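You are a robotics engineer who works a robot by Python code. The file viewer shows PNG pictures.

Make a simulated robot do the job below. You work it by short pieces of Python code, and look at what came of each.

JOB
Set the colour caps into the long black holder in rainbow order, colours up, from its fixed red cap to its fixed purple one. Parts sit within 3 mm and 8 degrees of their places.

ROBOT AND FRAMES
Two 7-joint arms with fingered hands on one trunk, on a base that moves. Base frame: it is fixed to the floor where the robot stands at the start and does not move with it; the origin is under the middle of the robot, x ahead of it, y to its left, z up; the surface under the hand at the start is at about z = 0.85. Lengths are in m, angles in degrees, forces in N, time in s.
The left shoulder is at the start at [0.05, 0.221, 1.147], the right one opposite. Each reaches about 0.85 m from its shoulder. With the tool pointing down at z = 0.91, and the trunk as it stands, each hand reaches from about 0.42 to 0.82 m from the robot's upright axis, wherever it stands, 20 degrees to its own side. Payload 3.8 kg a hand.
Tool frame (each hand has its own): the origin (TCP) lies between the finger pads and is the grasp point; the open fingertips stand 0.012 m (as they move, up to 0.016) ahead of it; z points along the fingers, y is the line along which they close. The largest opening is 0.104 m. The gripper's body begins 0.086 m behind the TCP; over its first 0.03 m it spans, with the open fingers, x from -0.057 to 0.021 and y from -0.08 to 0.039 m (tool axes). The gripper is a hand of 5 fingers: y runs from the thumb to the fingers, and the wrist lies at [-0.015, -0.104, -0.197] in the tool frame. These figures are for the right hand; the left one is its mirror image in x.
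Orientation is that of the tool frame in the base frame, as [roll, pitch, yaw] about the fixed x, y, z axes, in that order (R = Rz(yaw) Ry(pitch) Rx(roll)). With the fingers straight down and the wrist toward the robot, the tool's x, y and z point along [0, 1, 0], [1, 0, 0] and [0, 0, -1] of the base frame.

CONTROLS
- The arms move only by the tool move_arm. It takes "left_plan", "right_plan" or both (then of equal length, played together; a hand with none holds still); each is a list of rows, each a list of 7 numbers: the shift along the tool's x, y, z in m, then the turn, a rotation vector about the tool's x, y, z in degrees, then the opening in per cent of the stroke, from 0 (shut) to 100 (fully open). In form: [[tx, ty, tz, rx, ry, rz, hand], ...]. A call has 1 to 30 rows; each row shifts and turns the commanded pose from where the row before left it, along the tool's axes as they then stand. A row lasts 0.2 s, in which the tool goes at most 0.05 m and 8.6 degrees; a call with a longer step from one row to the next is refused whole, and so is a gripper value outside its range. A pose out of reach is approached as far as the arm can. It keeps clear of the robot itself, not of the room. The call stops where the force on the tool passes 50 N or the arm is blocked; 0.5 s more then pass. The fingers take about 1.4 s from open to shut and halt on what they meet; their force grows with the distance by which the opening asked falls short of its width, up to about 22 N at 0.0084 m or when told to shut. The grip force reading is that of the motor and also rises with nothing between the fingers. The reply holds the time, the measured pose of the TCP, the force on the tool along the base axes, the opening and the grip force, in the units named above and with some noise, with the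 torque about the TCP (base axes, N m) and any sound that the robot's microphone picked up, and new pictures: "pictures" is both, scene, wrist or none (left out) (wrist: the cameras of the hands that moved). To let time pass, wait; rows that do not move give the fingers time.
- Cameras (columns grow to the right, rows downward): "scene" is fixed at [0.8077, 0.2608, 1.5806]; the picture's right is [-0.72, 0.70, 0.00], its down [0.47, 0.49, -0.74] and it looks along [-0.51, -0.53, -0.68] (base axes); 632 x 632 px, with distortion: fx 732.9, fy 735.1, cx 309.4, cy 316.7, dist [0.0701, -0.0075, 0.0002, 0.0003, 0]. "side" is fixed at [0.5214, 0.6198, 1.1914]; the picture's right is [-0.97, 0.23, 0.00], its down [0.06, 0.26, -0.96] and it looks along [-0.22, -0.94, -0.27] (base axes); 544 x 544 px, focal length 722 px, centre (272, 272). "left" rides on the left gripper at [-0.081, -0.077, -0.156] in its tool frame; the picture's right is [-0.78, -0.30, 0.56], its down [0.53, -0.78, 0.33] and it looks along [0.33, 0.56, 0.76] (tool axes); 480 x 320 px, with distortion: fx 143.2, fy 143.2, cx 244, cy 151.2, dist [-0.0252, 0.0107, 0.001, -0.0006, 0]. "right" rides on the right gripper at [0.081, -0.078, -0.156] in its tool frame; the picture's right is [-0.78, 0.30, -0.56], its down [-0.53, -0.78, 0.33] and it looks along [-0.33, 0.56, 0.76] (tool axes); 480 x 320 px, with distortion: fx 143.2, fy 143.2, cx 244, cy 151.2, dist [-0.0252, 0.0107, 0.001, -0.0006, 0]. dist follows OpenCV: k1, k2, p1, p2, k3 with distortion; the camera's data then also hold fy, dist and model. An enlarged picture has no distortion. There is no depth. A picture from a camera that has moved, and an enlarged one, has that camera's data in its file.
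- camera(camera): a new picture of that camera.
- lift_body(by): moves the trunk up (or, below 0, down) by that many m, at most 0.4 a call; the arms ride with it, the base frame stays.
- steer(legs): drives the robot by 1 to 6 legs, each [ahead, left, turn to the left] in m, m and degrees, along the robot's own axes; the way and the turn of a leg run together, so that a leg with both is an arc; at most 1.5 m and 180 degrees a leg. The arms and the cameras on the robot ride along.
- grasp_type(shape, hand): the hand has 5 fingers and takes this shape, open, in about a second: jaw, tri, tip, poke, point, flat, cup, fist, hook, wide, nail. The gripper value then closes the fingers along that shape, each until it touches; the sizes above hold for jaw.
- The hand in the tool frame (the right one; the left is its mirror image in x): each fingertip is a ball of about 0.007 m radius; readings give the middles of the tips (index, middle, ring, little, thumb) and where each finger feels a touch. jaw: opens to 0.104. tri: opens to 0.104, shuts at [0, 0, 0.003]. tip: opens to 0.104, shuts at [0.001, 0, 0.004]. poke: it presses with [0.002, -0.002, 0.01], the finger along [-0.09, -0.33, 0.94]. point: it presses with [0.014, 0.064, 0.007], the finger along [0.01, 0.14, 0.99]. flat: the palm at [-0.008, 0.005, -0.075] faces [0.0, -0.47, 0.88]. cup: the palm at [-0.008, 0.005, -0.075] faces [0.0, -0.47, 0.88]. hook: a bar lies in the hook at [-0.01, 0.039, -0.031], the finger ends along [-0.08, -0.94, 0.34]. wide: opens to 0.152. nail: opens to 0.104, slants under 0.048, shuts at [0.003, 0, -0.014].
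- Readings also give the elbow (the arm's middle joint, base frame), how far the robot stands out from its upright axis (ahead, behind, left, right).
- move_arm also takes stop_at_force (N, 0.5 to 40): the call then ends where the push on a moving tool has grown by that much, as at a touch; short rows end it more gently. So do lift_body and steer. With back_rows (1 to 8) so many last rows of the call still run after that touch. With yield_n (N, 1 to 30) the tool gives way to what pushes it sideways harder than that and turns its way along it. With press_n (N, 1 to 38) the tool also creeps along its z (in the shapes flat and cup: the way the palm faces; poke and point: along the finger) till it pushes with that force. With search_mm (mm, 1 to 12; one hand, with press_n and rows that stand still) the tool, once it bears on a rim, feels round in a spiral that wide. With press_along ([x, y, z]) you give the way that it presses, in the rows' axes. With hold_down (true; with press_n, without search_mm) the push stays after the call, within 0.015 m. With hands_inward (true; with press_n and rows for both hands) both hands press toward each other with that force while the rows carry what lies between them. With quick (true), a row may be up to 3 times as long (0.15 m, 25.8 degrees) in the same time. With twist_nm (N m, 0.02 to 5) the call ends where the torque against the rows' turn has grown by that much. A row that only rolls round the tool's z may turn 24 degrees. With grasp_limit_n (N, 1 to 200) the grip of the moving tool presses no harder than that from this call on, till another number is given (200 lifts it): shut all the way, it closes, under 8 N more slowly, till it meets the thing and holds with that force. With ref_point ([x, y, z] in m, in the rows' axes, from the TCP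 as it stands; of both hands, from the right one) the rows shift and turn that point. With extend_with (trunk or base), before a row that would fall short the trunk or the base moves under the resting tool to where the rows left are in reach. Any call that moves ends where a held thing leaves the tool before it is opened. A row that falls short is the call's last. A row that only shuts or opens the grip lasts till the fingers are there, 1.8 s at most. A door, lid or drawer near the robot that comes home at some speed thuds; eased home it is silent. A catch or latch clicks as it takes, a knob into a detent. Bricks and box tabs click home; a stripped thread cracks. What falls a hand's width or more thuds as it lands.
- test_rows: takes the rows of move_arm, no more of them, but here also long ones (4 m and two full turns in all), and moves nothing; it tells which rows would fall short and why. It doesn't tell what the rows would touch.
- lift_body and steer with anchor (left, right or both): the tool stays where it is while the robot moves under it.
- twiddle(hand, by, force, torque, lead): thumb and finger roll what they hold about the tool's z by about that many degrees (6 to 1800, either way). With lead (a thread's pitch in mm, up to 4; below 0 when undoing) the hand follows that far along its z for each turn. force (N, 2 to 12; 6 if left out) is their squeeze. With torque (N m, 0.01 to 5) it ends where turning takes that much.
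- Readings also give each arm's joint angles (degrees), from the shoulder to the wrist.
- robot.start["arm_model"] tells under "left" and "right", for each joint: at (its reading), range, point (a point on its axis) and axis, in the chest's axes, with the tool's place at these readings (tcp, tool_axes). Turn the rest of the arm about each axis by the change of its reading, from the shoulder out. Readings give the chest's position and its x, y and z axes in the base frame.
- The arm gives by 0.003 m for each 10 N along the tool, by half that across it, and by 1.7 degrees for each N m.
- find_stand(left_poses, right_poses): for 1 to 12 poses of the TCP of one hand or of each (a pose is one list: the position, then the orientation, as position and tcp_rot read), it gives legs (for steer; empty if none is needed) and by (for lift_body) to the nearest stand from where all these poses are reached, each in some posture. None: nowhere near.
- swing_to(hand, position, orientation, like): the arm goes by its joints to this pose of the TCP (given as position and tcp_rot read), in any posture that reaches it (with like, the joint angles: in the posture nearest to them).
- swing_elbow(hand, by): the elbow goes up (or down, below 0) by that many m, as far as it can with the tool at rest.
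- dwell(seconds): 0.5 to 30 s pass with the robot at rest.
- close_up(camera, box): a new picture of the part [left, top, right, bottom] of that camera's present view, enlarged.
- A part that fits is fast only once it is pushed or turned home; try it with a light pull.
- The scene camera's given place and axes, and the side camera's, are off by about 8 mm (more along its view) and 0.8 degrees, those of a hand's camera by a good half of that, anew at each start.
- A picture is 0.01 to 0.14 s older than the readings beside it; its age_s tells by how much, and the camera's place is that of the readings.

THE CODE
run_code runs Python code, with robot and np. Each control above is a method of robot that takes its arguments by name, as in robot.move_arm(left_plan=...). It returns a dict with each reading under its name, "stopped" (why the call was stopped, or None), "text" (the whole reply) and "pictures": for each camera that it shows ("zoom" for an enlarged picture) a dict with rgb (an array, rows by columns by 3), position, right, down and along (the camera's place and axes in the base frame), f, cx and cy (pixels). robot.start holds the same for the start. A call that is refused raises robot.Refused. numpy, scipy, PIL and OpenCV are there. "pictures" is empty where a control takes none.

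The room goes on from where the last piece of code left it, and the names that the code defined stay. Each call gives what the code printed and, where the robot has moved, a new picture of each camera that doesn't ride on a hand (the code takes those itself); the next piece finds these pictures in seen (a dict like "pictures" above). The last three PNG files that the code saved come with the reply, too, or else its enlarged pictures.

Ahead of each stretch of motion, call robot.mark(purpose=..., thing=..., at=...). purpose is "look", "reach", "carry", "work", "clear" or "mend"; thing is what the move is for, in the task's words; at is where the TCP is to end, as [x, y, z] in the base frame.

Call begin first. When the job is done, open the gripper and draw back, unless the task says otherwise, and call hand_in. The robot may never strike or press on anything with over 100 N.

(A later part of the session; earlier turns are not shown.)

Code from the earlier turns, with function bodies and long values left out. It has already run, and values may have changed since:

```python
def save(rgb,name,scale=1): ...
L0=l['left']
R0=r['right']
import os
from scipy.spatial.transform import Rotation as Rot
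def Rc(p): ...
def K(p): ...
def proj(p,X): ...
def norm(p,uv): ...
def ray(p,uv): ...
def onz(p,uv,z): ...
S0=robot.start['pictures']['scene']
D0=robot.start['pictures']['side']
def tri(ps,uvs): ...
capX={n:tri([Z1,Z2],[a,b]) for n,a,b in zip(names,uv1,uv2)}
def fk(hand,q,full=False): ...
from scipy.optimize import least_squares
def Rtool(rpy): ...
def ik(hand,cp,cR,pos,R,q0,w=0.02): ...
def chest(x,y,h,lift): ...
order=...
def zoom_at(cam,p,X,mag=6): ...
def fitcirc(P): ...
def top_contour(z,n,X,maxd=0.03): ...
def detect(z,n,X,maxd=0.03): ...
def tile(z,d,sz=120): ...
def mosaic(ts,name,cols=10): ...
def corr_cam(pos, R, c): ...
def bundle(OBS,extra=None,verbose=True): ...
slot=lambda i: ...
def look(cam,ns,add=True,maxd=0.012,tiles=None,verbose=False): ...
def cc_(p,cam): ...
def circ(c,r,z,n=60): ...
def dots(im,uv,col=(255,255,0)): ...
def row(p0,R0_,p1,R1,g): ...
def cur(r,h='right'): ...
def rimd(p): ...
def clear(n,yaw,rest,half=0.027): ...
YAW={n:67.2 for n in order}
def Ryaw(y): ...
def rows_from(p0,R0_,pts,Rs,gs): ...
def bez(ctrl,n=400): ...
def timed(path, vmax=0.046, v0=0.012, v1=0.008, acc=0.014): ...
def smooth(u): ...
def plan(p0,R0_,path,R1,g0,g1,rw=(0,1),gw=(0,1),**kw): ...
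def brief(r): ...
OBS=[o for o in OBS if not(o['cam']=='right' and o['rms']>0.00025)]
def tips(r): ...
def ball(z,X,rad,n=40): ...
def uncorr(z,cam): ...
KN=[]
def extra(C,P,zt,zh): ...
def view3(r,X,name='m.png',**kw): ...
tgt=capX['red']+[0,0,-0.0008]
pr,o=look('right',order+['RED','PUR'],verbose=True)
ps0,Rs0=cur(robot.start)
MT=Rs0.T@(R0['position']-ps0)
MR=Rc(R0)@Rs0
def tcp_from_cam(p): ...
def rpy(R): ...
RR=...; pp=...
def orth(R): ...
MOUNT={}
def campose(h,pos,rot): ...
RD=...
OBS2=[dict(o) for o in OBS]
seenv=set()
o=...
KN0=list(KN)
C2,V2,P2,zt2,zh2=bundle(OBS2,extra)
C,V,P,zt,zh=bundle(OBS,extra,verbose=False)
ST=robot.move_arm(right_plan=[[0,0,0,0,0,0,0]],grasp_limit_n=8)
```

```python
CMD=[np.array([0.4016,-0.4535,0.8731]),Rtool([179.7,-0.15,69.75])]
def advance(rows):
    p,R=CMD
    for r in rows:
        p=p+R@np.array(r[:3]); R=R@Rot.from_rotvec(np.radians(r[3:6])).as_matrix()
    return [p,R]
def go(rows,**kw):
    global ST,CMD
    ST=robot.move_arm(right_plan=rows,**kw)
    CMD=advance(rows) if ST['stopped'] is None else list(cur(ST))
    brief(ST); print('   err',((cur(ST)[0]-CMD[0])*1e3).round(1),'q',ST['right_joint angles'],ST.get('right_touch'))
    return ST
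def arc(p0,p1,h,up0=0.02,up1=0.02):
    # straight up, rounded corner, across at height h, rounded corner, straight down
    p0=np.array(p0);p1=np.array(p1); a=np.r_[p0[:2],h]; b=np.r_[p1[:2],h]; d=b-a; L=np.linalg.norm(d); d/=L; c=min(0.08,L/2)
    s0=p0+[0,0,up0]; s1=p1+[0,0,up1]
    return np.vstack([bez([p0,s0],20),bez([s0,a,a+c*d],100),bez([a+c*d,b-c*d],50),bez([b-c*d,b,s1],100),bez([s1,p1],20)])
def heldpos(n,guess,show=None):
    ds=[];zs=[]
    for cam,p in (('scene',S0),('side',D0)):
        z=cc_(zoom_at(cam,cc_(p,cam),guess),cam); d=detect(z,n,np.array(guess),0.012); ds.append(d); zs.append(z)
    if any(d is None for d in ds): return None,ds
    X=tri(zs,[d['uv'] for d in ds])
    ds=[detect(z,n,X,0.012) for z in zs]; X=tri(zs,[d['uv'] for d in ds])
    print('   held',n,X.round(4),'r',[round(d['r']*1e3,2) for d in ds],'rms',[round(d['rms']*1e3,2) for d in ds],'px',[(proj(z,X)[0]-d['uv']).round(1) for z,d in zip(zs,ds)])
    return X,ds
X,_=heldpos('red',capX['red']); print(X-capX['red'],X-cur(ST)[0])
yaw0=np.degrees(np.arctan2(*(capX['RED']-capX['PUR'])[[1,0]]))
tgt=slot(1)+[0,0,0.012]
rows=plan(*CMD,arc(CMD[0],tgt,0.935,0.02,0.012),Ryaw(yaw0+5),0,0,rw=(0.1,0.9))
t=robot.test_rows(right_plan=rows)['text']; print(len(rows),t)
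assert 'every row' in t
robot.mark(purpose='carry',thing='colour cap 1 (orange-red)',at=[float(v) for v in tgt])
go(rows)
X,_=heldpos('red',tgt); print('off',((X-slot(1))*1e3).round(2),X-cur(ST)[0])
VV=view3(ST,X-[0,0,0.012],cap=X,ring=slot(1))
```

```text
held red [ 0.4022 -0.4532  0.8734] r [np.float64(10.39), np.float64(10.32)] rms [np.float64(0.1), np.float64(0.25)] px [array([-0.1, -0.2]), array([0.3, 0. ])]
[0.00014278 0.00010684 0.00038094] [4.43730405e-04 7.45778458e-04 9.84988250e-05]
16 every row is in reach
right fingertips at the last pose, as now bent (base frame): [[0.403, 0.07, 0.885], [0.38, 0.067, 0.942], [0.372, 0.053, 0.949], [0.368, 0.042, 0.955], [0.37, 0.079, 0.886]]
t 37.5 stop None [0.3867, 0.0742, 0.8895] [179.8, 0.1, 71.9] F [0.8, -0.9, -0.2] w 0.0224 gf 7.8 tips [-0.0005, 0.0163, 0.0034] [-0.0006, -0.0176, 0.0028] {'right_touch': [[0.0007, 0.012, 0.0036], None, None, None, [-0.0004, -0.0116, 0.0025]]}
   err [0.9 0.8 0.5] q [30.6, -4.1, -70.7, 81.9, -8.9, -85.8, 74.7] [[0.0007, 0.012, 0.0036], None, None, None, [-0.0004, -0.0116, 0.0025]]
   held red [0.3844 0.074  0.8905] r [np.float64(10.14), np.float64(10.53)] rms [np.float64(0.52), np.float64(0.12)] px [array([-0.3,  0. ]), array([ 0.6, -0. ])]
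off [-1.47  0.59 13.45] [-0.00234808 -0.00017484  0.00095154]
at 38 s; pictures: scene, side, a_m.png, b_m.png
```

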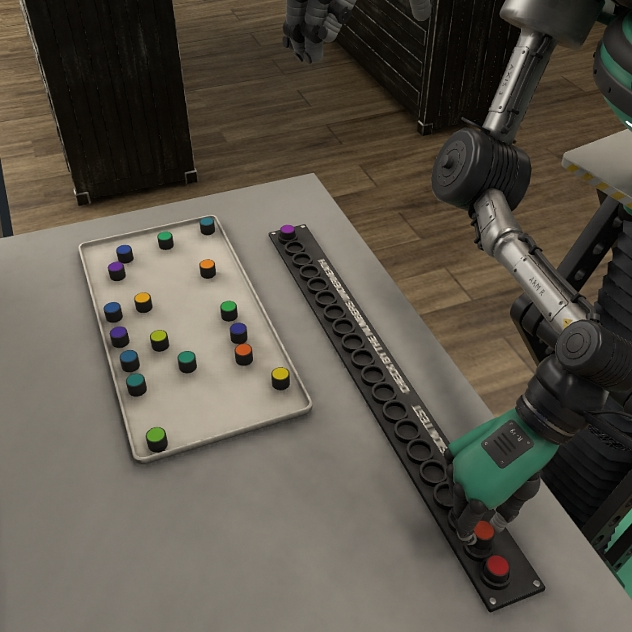

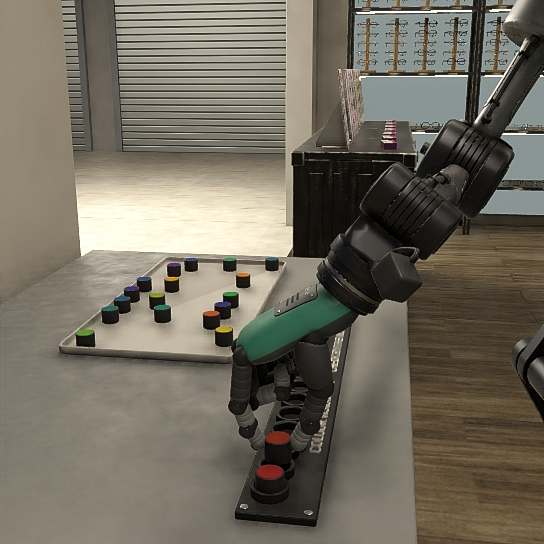

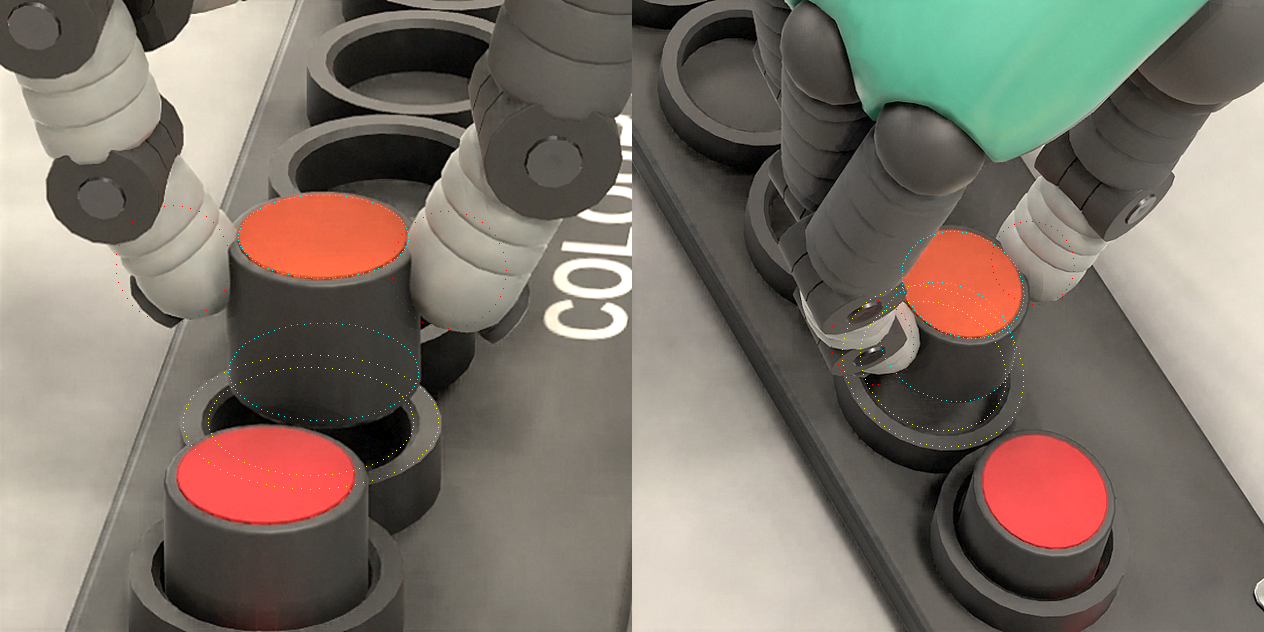

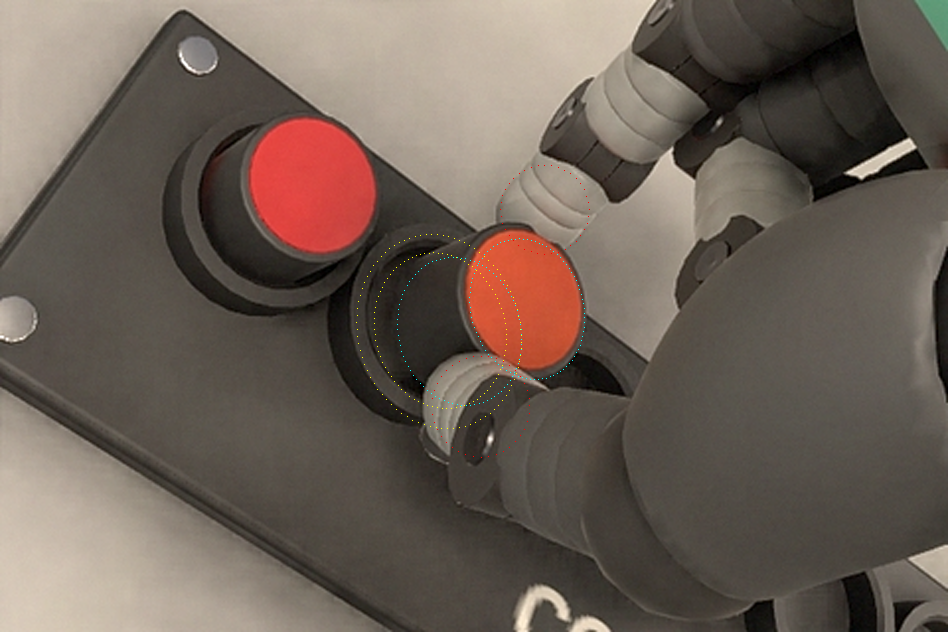

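```python
def circ_res(z,cont,c,nv,r):
    d=ray(z,cont); t=((c-z['position'])@nv)/(d@nv); Q=z['position']+d*t[:,None]-c
    rad=np.linalg.norm(Q,axis=1); near=c+Q/rad[:,None]*r
    # pixel distance along the normal of the projected curve
    tg=np.cross(nv,Q/rad[:,None]); a=proj(z,near); b=proj(z,near+tg*1e-4); e=b-a; e/=np.linalg.norm(e,axis=1)[:,None]
    dd=cont-a; return np.abs(dd[:,0]*e[:,1]-dd[:,1]*e[:,0])*np.sign(rad-r)
def fit3d(n,guess,verbose=True,maxd=0.012):
    guess=np.array(guess,float); zs=[];cs=[];uv=[]
    for cam,p in (('scene',S0),('side',D0)):
        z=cc_(zoom_at(cam,cc_(p,cam),guess),cam); t=top_contour(z,n,guess,maxd)
        if t is None: print('   not seen in',cam); return None
        c=t[0]; zs.append(z); cs.append(c[::2]); uv.append((c.min(0)+c.max(0))/2)
    X=tri(zs,uv); R_=0.0105
    def f(x,ms):
        nv=np.r_[x[3:5],1]; nv/=np.linalg.norm(nv)
        return [circ_res(z,c[m],x[:3],nv,R_)+x[5+i] for i,(z,c,m) in enumerate(zip(zs,cs,ms))]
    x=np.r_[X,0,0,0.5,0.5]; al=[np.ones(len(c),bool) for c in cs]; ms=al
    for th in (None,3,1.6,1.4):
        if th: ms=[(r>-th)&(r<th+2) for r in f(x,al)]
        def g(x):
            r=np.concatenate(f(x,ms))
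            if th is None: r=np.where(r<0,r*0.4,r)
            return np.r_[r,(x[5:]-0.6)*3,x[3:5]*20]
        x=least_squares(g,x,x_scale=[1e-3]*3+[.02,.02,1,1],loss='cauchy',f_scale=1.0).x
    nv=np.r_[x[3:5],1]; nv/=np.linalg.norm(nv)
    out=dict(top=x[:3],nv=nv,bot=x[:3]-0.019*nv,tilt=np.degrees(x[3:5]),inl=[m.mean() for m in ms],rms=[r.std() for r in f(x,ms)])
    if verbose: print('   fit',n,x[:3].round(4),'tilt',out['tilt'].round(1),'inl',np.round(out['inl'],2),'rms',np.round(out['rms'],2),'b',x[5:].round(1))
    return out
for n in ('RED','PUR','yellow','blue'):
    o=fit3d(n,capX[n]); print(((o['top']-capX[n])*1e3).round(2))
o=fit3d('red',X); print(((o['top']-slot(1))*1e3).round(2),((o['bot']-slot(1))*1e3).round(2))
save(np.zeros((8,8,3)),'x.png')
```

```text
fit RED [0.3988 0.1039 0.8771] tilt [-0.2 -0. ] inl [1. 1.] rms [0.36 0.38] b [0.5 0.2]
[0.08 0.11 0.08]
   not seen in side
Traceback (most recent call last):
  File "code26", line 30, in <module>
    o=fit3d(n,capX[n]); print(((o['top']-capX[n])*1e3).round(2))
                                ~^^^^^^^
TypeError: 'NoneType' object is not subscriptable
at 38 s; pictures: 319_zoom.png, 320_zoom.png, 321_zoom.png
```

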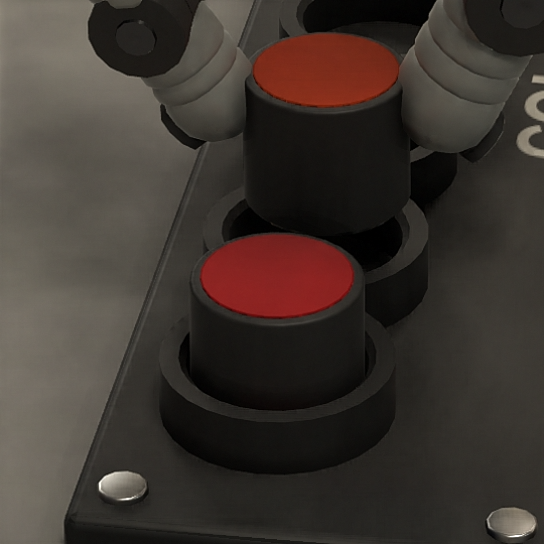

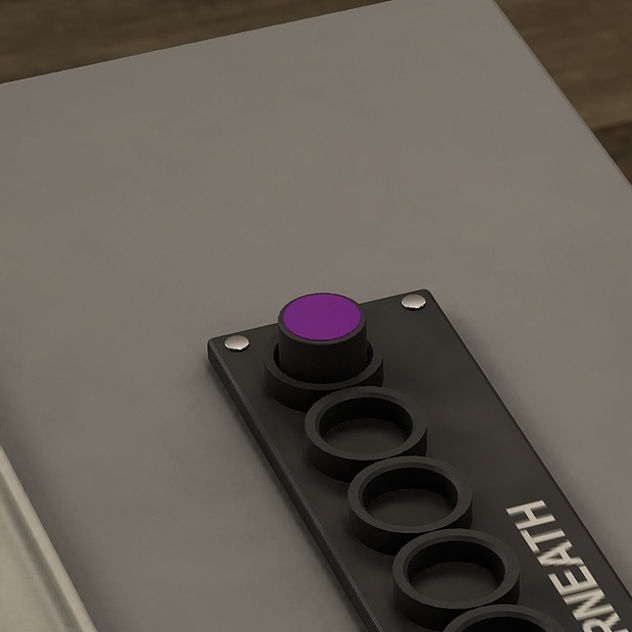

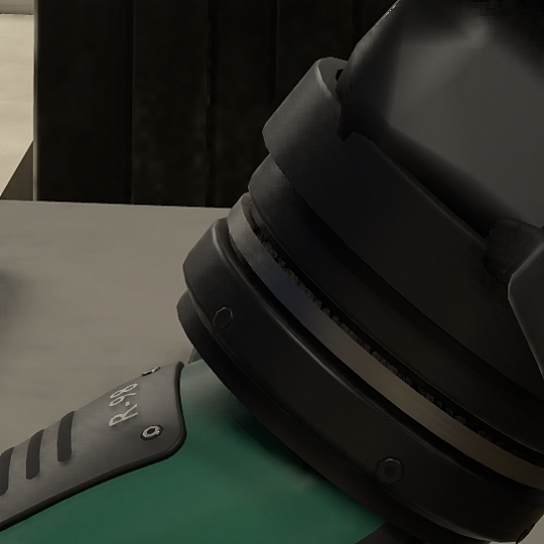

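```python
for n in ('lime','blue'):
    o=fit3d(n,capX[n]); print(((o['top']-capX[n])*1e3).round(2))
o=fit3d('red',X); print(((o['top']-slot(1))*1e3).round(2),((o['bot']-slot(1))*1e3).round(2))
save(np.zeros((8,8,3)),'x.png')
```

```text
fit lime [ 0.5495 -0.2817  0.8731] tilt [-0.2 -0.1] inl [1. 1.] rms [0.35 0.35] b [0.3 0. ]
[0.11 0.22 0.13]
   fit blue [ 0.3704 -0.6173  0.8731] tilt [-0.4 -0.7] inl [1.   0.99] rms [0.36 0.33] b [0.3 0.3]
[0.23 0.35 0.1 ]
   fit red [0.3843 0.0736 0.8903] tilt [0.4 0.2] inl [0.79 0.99] rms [0.33 0.41] b [0.4 0.2]
[-1.47  0.12 13.25] [-1.61  0.04 -5.75]
at 38 s; pictures: x.png
```

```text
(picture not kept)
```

```python
def lower(i,o,gap=0.0004):
    d=slot(i)-o['top']; d[:2]=slot(i)[:2]-(0.75*o['bot']+0.25*o['top'])[:2]; d[2]+=gap
    p,R=CMD; pts=[p+np.r_[d[:2],0.22*d[2]],p+np.r_[d[:2],0.6*d[2]],p+d]
    robot.mark(purpose='carry',thing='colour cap %d'%i,at=[float(v) for v in p+d])
    return go(rows_from(p,R,pts,[R]*3,[0]*3),stop_at_force=3)
lower(1,o)
o=fit3d('red',slot(1)+[0,0,.001]); print(((o['top']-slot(1))*1e3).round(2),((o['bot']-slot(1))*1e3).round(2))
VV=view3(ST,o['top']-[0,0,0.008],cap=o['top'],ring=slot(1))
```

```text
t 39.7 stop stopped in row 3 (right hand): the force on the tool changed by as much as was asked; the commanded pose now lies on the row's line, as far along as the tool got [0.3877, 0.0743, 0.877] [179.9, 0.1, 71.9] F [0.9, -0.8, 2.0] w 0.0225 gf 8.3 tips [-0.0001, 0.0164, 0.0033] [-0.0006, -0.0176, 0.0028] {'right_touch': [[0.0016, 0.012, 0.0028], None, None, None, [-0.0008, -0.0124, 0.0022]]}
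   err [0. 0. 0.] q [34.3, -3.1, -75.3, 79.6, -4.7, -84.1, 79.1] [[0.0016, 0.012, 0.0028], None, None, None, [-0.0008, -0.0124, 0.0022]]
   fit red [0.3866 0.0732 0.8771] tilt [-0.   0.1] inl [0.84 1.  ] rms [0.35 0.38] b [0.5 0.1]
[ 0.79 -0.21  0.06] [  0.79  -0.25 -18.94]
at 40 s; pictures: scene, side, a_m.png, b_m.png
```

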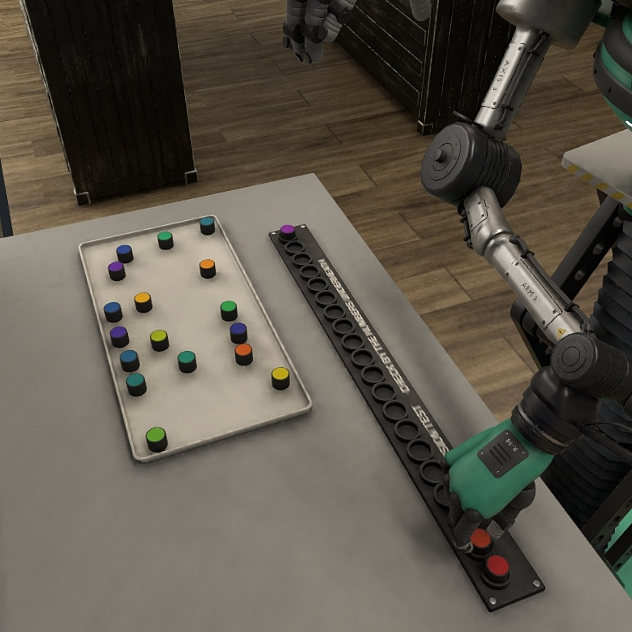

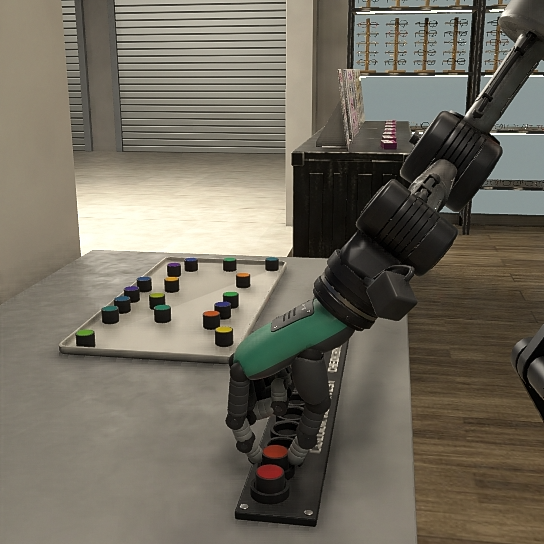

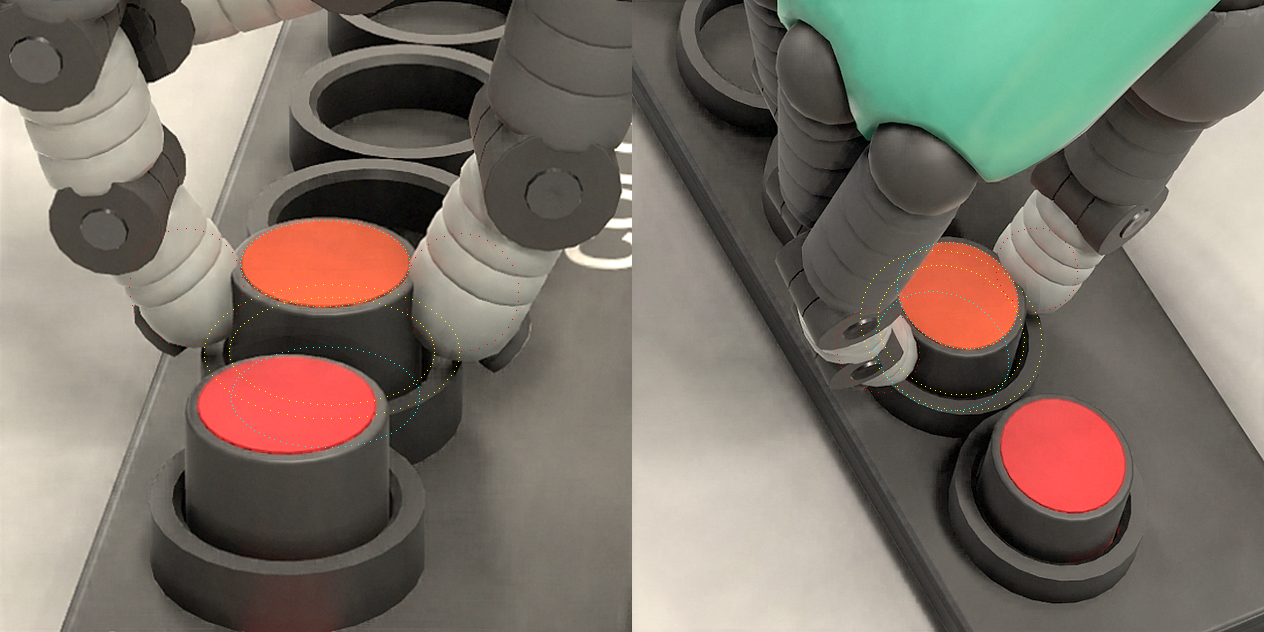

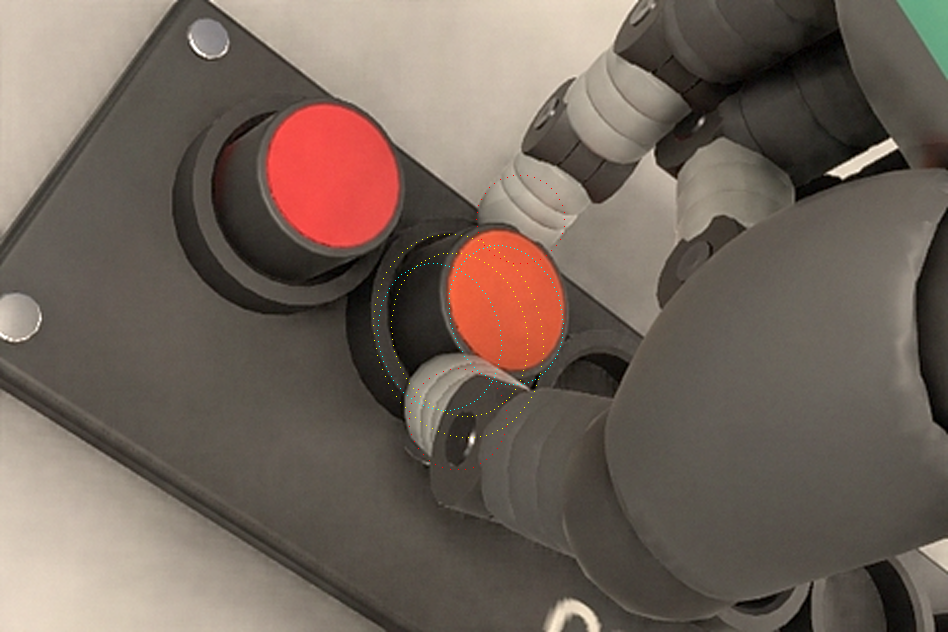

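```python
capX['red']=o['top'].copy()
def pnp(obs,pos0,R0_):
    X=np.array([capX[o['n']] for o in obs]); nr=np.array([o['nrm'] for o in obs])
    def f(x):
        p,R=corr_cam(pos0,R0_,x); c=(X-p)@R.T
        return np.r_[((c[:,:2]/c[:,2:]-nr)*c[:,2:]/0.00015).ravel(),x[:3]/0.0015,x[3:]/np.radians(0.25)]
    s=least_squares(f,np.zeros(6),x_scale=1e-3,loss='soft_l1',f_scale=2)
    return corr_cam(pos0,R0_,s.x),s.fun[:-6].std()*0.15
# true camera pose at the first grasp
ob6=[o_ for o_ in OBS if o_['view']=='right6' and o_['n']!='red']
(pc6,Rc6),e=pnp(ob6,*corr_cam(*campose('right',*RD['right6']),C['right'])); print(e)
Rt6=Rtool(RD['right6'][1]); pt6=P['red']-Rt6@np.array([0.0008,0,0.0]); print(pt6)
M2=(Rt6.T@(pc6-pt6),Rc6@Rt6)
def true_tcp(k=8):
    p,R=cur(ST); pos=p+R@M2[0]; Rcam=M2[1]@R.T
    pic=robot.camera(camera='right')['pictures']['right']; pc=dict(pic); pc.update(position=pos,right=Rcam[0],down=Rcam[1],along=Rcam[2])
    obs=[]
    for n in sorted(order+['RED','PUR'],key=lambda n:np.linalg.norm(capX[n]-pos)):
        c=(capX[n]-pos)@Rcam.T
        if c[2]<0.05 or abs(c[0]/c[2])>1.55 or abs(c[1]/c[2])>1.05: continue
        z=zoom_at('right',pc,capX[n])
        if z is None: continue
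        z=dict(z); z.update(position=pos,right=Rcam[0],down=Rcam[1],along=Rcam[2])
        d=detect(z,n,capX[n],0.008)
        if d is not None and d['rms']<0.00016 and abs(d['r']-0.0103)<0.0005: obs.append(d)
        if len(obs)>=k: break
    (p2,R2),e=pnp(obs,pos,Rcam); Rt=R2.T@M2[1]; pt=p2-Rt@M2[0]
    print('   true tcp',pt.round(4),'vs reading',((pt-p)*1e3).round(1),rpy(Rt).round(1),'n',len(obs),'res',round(e,2))
    return pt,Rt
OPEN=38
def release_and_reach(n):
    i=order.index(n)+1; p,R=CMD
    robot.mark(purpose='clear',thing='colour cap %d'%(i-1),at=[float(v) for v in p])
    go([[0,0,0,0,0,0,OPEN]])
    tgt=capX[n]+[0,0,0.018]
    rows=plan(*CMD,arc(CMD[0],tgt,0.925,0.014,0.004),Ryaw(YAW[n]),OPEN,OPEN,rw=(0.08,0.9))
    t=robot.test_rows(right_plan=rows)['text']
    assert 'every row' in t,t
    robot.mark(purpose='reach',thing='colour cap %d'%i,at=[float(v) for v in tgt])
    go(rows)
release_and_reach('ored')
o=fit3d('red',slot(1)); print(((o['top']-slot(1))*1e3).round(2)); capX['red']=o['top'].copy()
pt,Rt=true_tcp()
VV=view3(ST,cur(ST)[0]-[0,0,0.01],cap=capX['ored'])
```

```text
0.030290269758973306
[ 0.40182341 -0.45401137  0.87301476]
t 41.2 stop None [0.3878, 0.0743, 0.8765] [179.9, 0.1, 71.9] F [-0.6, 0.7, -0.4] w 0.0399 gf 0.0 tips [0.0, 0.0271, 0.0036] [-0.0004, -0.0265, 0.0033] {}
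   err [ 0.1  0.  -0.5] q [34.3, -3.2, -75.3, 79.5, -4.7, -84.1, 79.1] None
t 44.5 stop None [0.3814, -0.3169, 0.8897] [-179.8, -0.3, 67.6] F [0.2, 0.1, 0.4] w 0.0402 gf 0.0 tips [0.0, 0.0271, 0.0036] [-0.0004, -0.0265, 0.0033] {}
   err [ 0.3  0.3 -1.3] q [29.0, 52.1, -54.7, 102.5, 20.8, -59.0, 62.2] None
   fit red [0.3865 0.0731 0.8771] tilt [-0.1  0. ] inl [1. 1.] rms [0.32 0.37] b [0.5 0.1]
[ 0.73 -0.28  0.07]
   true tcp [ 0.3813 -0.3194  0.8899] vs reading [-0.1 -2.5  0.2] [-179.8   -0.2   67.6] n 4 res 0.02
at 44 s; pictures: scene, side, a_m.png, b_m.png
```

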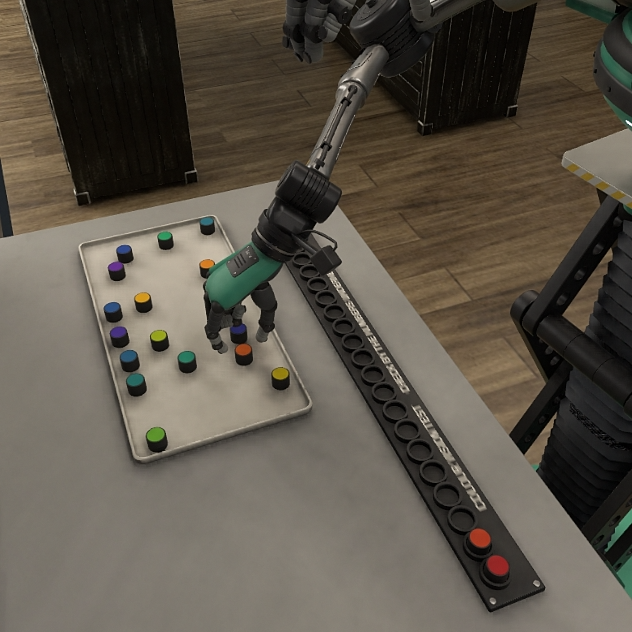

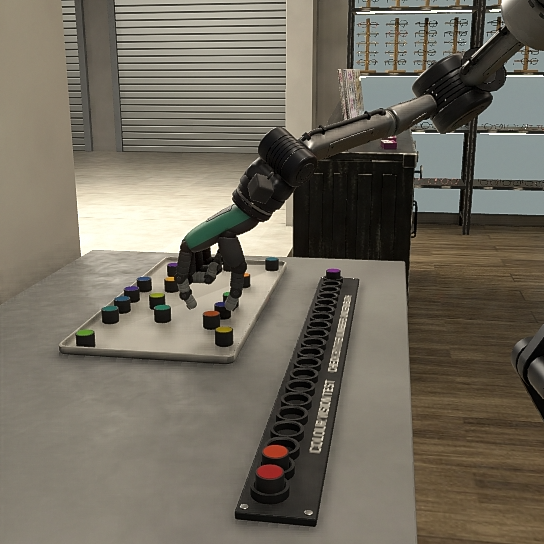

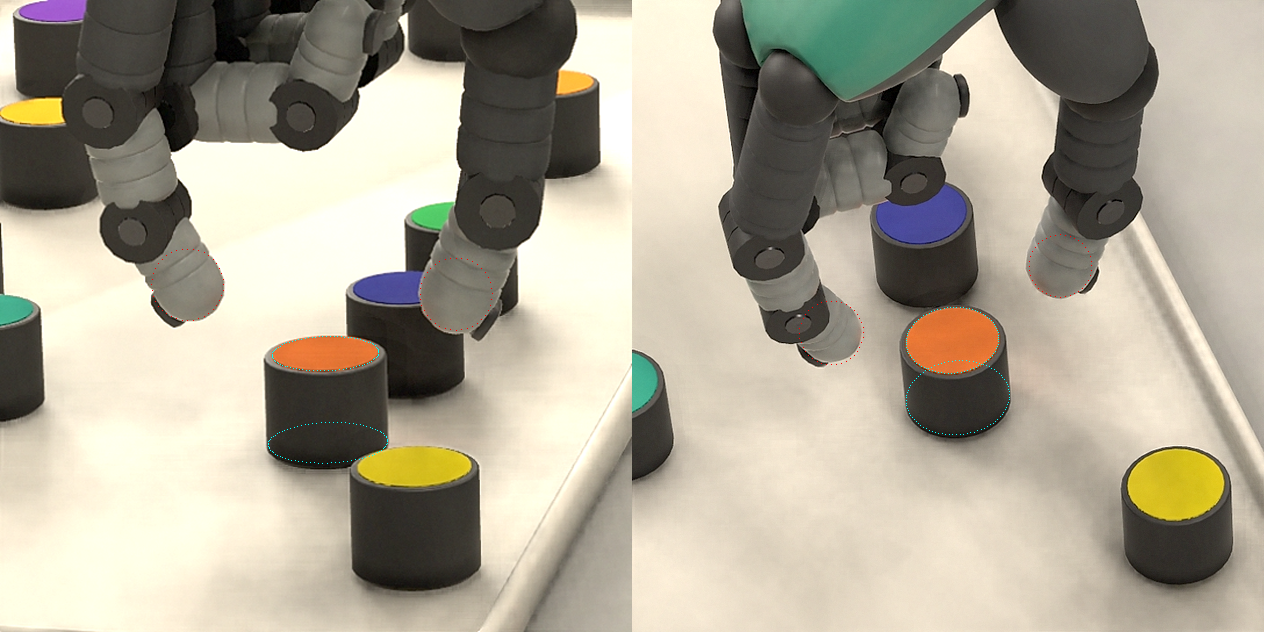

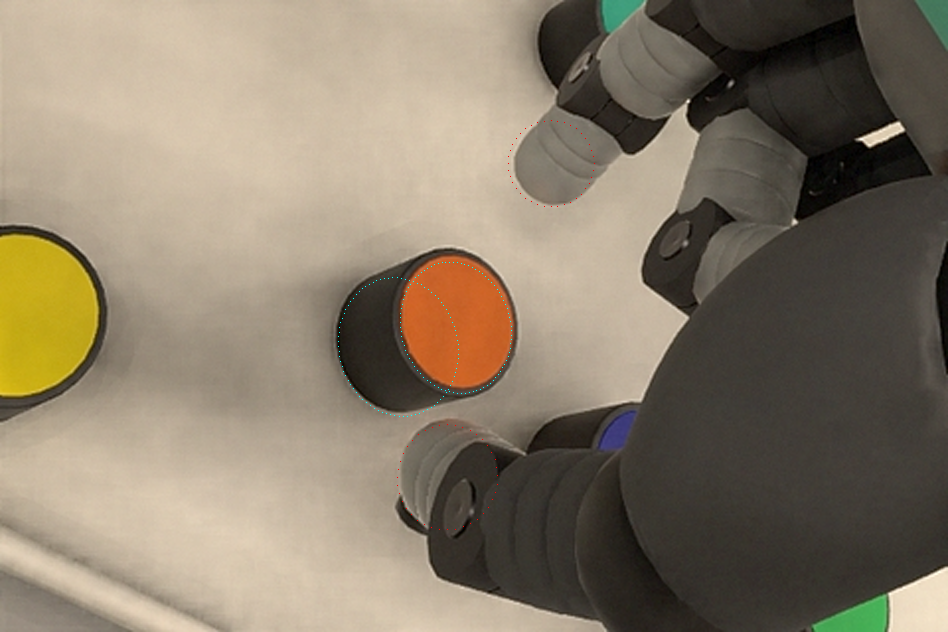

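```python
def pick(n,pt):
    i=order.index(n)+1; p,R=CMD; d=capX[n]+[0,0,-0.0002]-pt
    pts=[p+np.r_[0.8*d[:2],0.4*d[2]],p+np.r_[d[:2],0.8*d[2]],p+d]
    robot.mark(purpose='reach',thing='colour cap %d'%i,at=[float(v) for v in p+d])
    rows=rows_from(p,R,pts,[R]*3,[OPEN]*3)+[[0,0,0,0,0,0,0]]
    r=go(rows,grasp_limit_n=8)
    assert r['stopped'] is None and 0.0205<r['right_width']<0.0245 and r['right_grip_force']>5
    o=fit3d(n,capX[n])
    if o: print('   moved',((o['top']-capX[n])*1e3).round(2))
    return o
BIAS=np.array([0.,0,0])
def carry(n,dyaw=0):
    i=order.index(n)+1; tgt=slot(i)+[0,0,0.012]+BIAS
    rows=plan(*CMD,arc(CMD[0],tgt,0.93,0.02,0.012),Ryaw(yaw0+dyaw),0,0,rw=(0.1,0.9))
    t=robot.test_rows(right_plan=rows)['text']
    assert 'every row' in t,t
    robot.mark(purpose='carry',thing='colour cap %d'%i,at=[float(v) for v in tgt])
    go(rows)
    o=fit3d(n,slot(i)+[0,0,0.012]); print('   off top',((o['top']-slot(i))*1e3).round(2),'foot',((o['bot']-slot(i))*1e3).round(2)[:2])
    return o
o=pick('ored',pt)
t=ST['right_touch']
assert all(0.002<t[k][2]<0.006 and abs(t[k][0])<0.0025 for k in (0,4)) and np.abs(o['tilt']).max()<3
o=carry('ored',4)
VV=view3(ST,o['top']-[0,0,0.012],cap=o['top'],ring=slot(2))
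```

```text
t 47.0 stop None [0.3812, -0.3154, 0.8739] [-179.9, -0.3, 67.6] F [0.0, 0.0, 0.5] w 0.0209 gf 8.0 tips [0.0008, 0.017, 0.0043] [-0.0002, -0.0174, 0.0029] {'right_touch': [[-0.0007, 0.0119, 0.0043], None, None, None, [-0.0005, -0.0111, 0.0029]]}
   err [ 0.2 -0.5 -0. ] q [29.1, 51.0, -56.7, 100.2, 19.2, -57.2, 63.6] [[-0.0007, 0.0119, 0.0043], None, None, None, [-0.0005, -0.0111, 0.0029]]
   fit ored [ 0.3806 -0.3173  0.8734] tilt [ 0.4 -0.4] inl [1. 1.] rms [0.36 0.41] b [0.3 0.1]
   moved [-0.55 -0.15  0.41]
t 49.9 stop None [0.3739, 0.0431, 0.8884] [180.0, -0.3, 71.3] F [0.5, -0.4, 0.2] w 0.0205 gf 7.3 tips [0.0007, 0.0158, 0.0036] [-0.0002, -0.0174, 0.0029] {'right_touch': [[-0.001, 0.0118, 0.0038], None, None, None, [-0.0005, -0.012, 0.0034]]}
   err [ 1.   0.  -0.6] q [34.5, 4.0, -75.5, 89.5, -2.6, -87.4, 79.6] [[-0.001, 0.0118, 0.0038], None, None, None, [-0.0005, -0.012, 0.0034]]
   fit ored [0.3721 0.0397 0.8888] tilt [ 0.6 -0.1] inl [0.82 1.  ] rms [0.37 0.43] b [0.4 0.1]
   off top [-0.84 -3.38 11.77] foot [-1.05 -3.36]
at 50 s; pictures: scene, side, a_m.png, b_m.png
```

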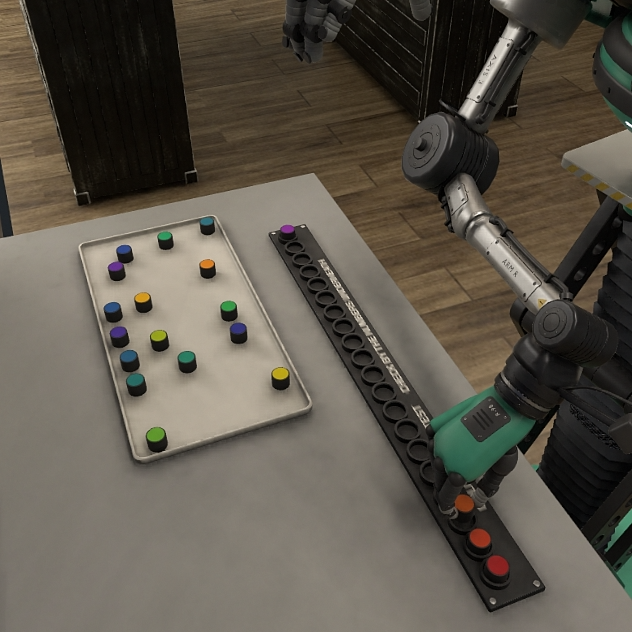

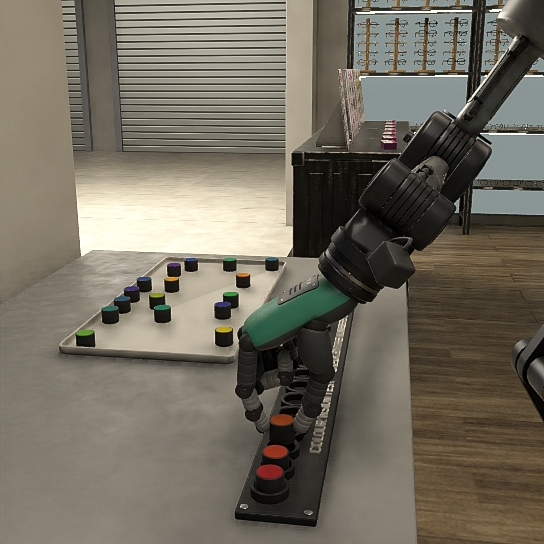

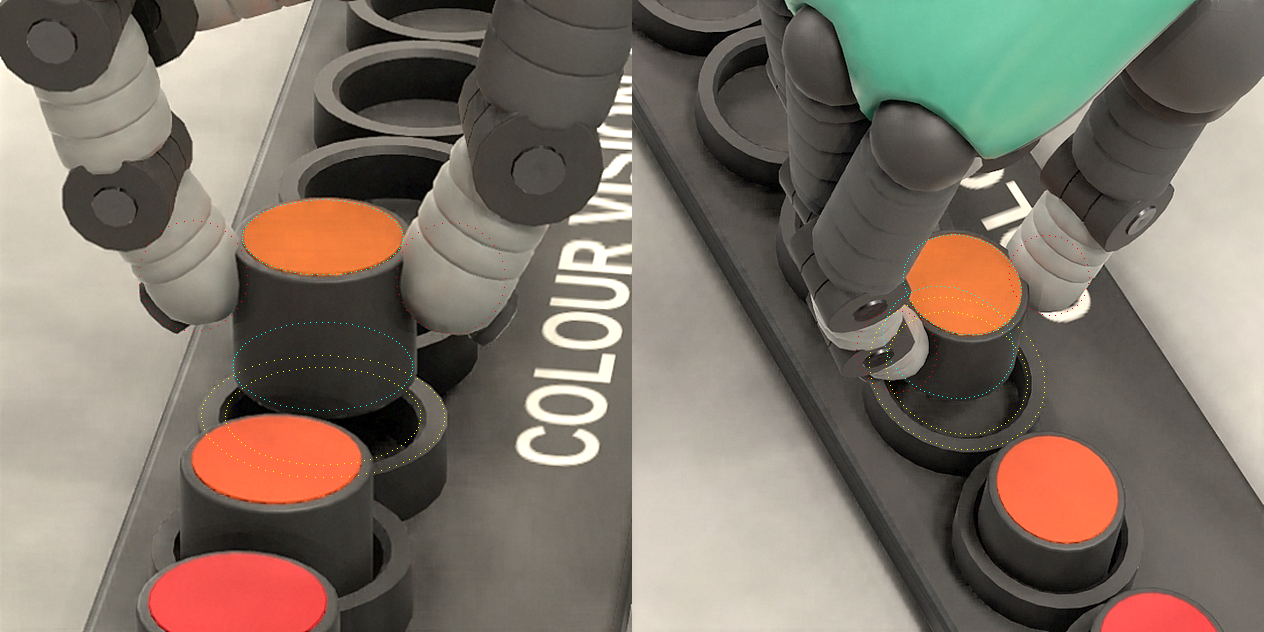

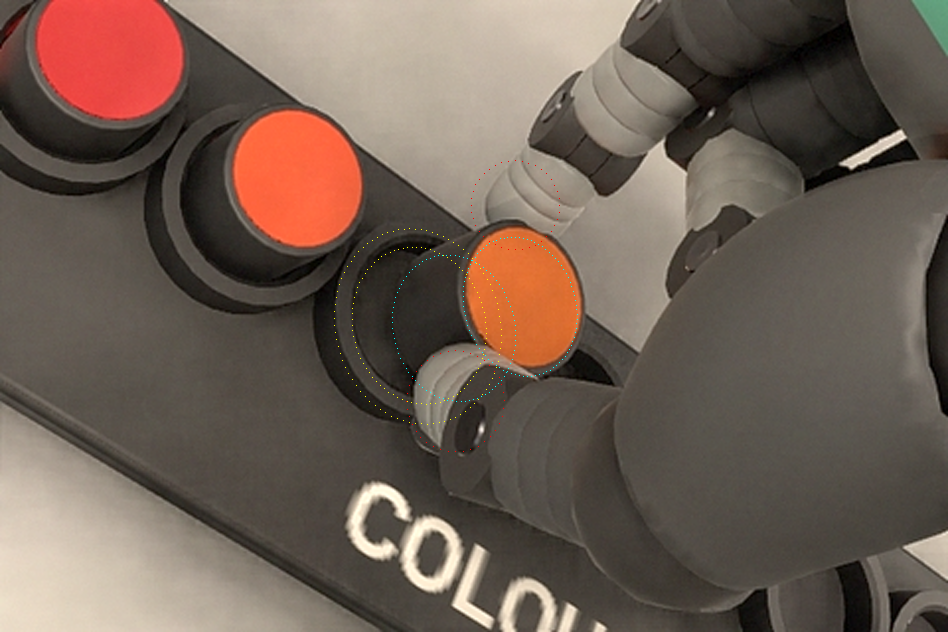

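```python
def inhand(n):
    pic=robot.camera(camera='right')['pictures']['right']; Rcam=M2[1]@Ryaw(90).T; pos=Ryaw(90)@M2[0]
    pc=dict(pic); pc.update(position=pos,right=Rcam[0],down=Rcam[1],along=Rcam[2])
    z=dict(zoom_at('right',pc,np.zeros(3))); z.update(position=pos,right=Rcam[0],down=Rcam[1],along=Rcam[2])
    d=detect(z,n,np.zeros(3),0.008)
    if d: print('   in hand',(Ryaw(90).T@np.r_[d['xy'],0]*1e3).round(1)[:2],'r',round(d['r']*1e3,2),round(d['rms']*1e3,2))
def aim(i,o): return slot(i)[:2]-(0.75*o['bot']+0.25*o['top'])[:2]
def settle(n,o):
    i=order.index(n)+1
    if np.linalg.norm(aim(i,o))>0.0017:
        p,R=CMD; d=np.r_[aim(i,o),slot(i)[2]+0.009-o['top'][2]]
        robot.mark(purpose='carry',thing='colour cap %d'%i,at=[float(v) for v in p+d])
        go(rows_from(p,R,[p+d],[R],[0]))
        o=fit3d(n,slot(i)+[0,0,0.009]); print('   off top',((o['top']-slot(i))*1e3).round(2),'foot',((o['bot']-slot(i))*1e3).round(2)[:2])
    lower(i,o,gap=0.0006)
    o=fit3d(n,slot(i)+[0,0,.001]); e=(o['top']-slot(i))*1e3; print('   seat',e.round(2))
    ok=e[2]<1.8 and np.linalg.norm(e[:2])<1.8 and np.abs(o['tilt']).max()<4
    if ok: capX[n]=np.r_[o['top'][:2],zh]
    return ok,o
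inhand('ored')
ok,o=settle('ored',o); print(ok)
VV=view3(ST,o['top']-[0,0,0.008],cap=o['top'],ring=slot(2)); os.remove('b_m.png')
```

```text
in hand [-0.7 -0.2] r 10.39 0.08
t 50.5 stop None [0.3731, 0.045, 0.8863] [180.0, -0.2, 71.3] F [-0.2, -0.4, 0.1] w 0.0205 gf 8.1 tips [0.0007, 0.0158, 0.0036] [-0.0002, -0.0174, 0.0029] {'right_touch': [[-0.0013, 0.0122, 0.0042], None, None, None, [0.0002, -0.0116, 0.0026]]}
   err [-0.8 -1.5  0.1] q [34.4, 3.5, -75.7, 88.7, -2.9, -87.1, 79.8] [[-0.0013, 0.0122, 0.0042], None, None, None, [0.0002, -0.0116, 0.0026]]
   fit ored [0.3722 0.0425 0.8855] tilt [ 0.7 -0. ] inl [0.81 1.  ] rms [0.35 0.37] b [0.4 0.2]
   off top [-0.69 -0.56  8.51] foot [-0.92 -0.56]
t 51.5 stop None [0.3753, 0.0465, 0.8784] [180.0, -0.3, 71.3] F [-0.4, -0.3, -1.7] w 0.0204 gf 7.7 tips [0.0007, 0.0158, 0.0036] [-0.0002, -0.0174, 0.0029] {'right_touch': [[-0.0015, 0.0116, 0.0041], None, None, None, [-0.0004, -0.0119, 0.003]]}
   err [ 0.5 -0.5  0.1] q [34.0, 3.0, -76.0, 87.0, -3.3, -85.7, 80.2] [[-0.0015, 0.0116, 0.0041], None, None, None, [-0.0004, -0.0119, 0.003]]
   fit ored [0.3735 0.0438 0.8778] tilt [0.8 0.4] inl [0.8 1. ] rms [0.37 0.41] b [0.5 0.1]
   seat [0.6  0.67 0.75]
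True
at 52 s; pictures: scene, side, a_m.png
```

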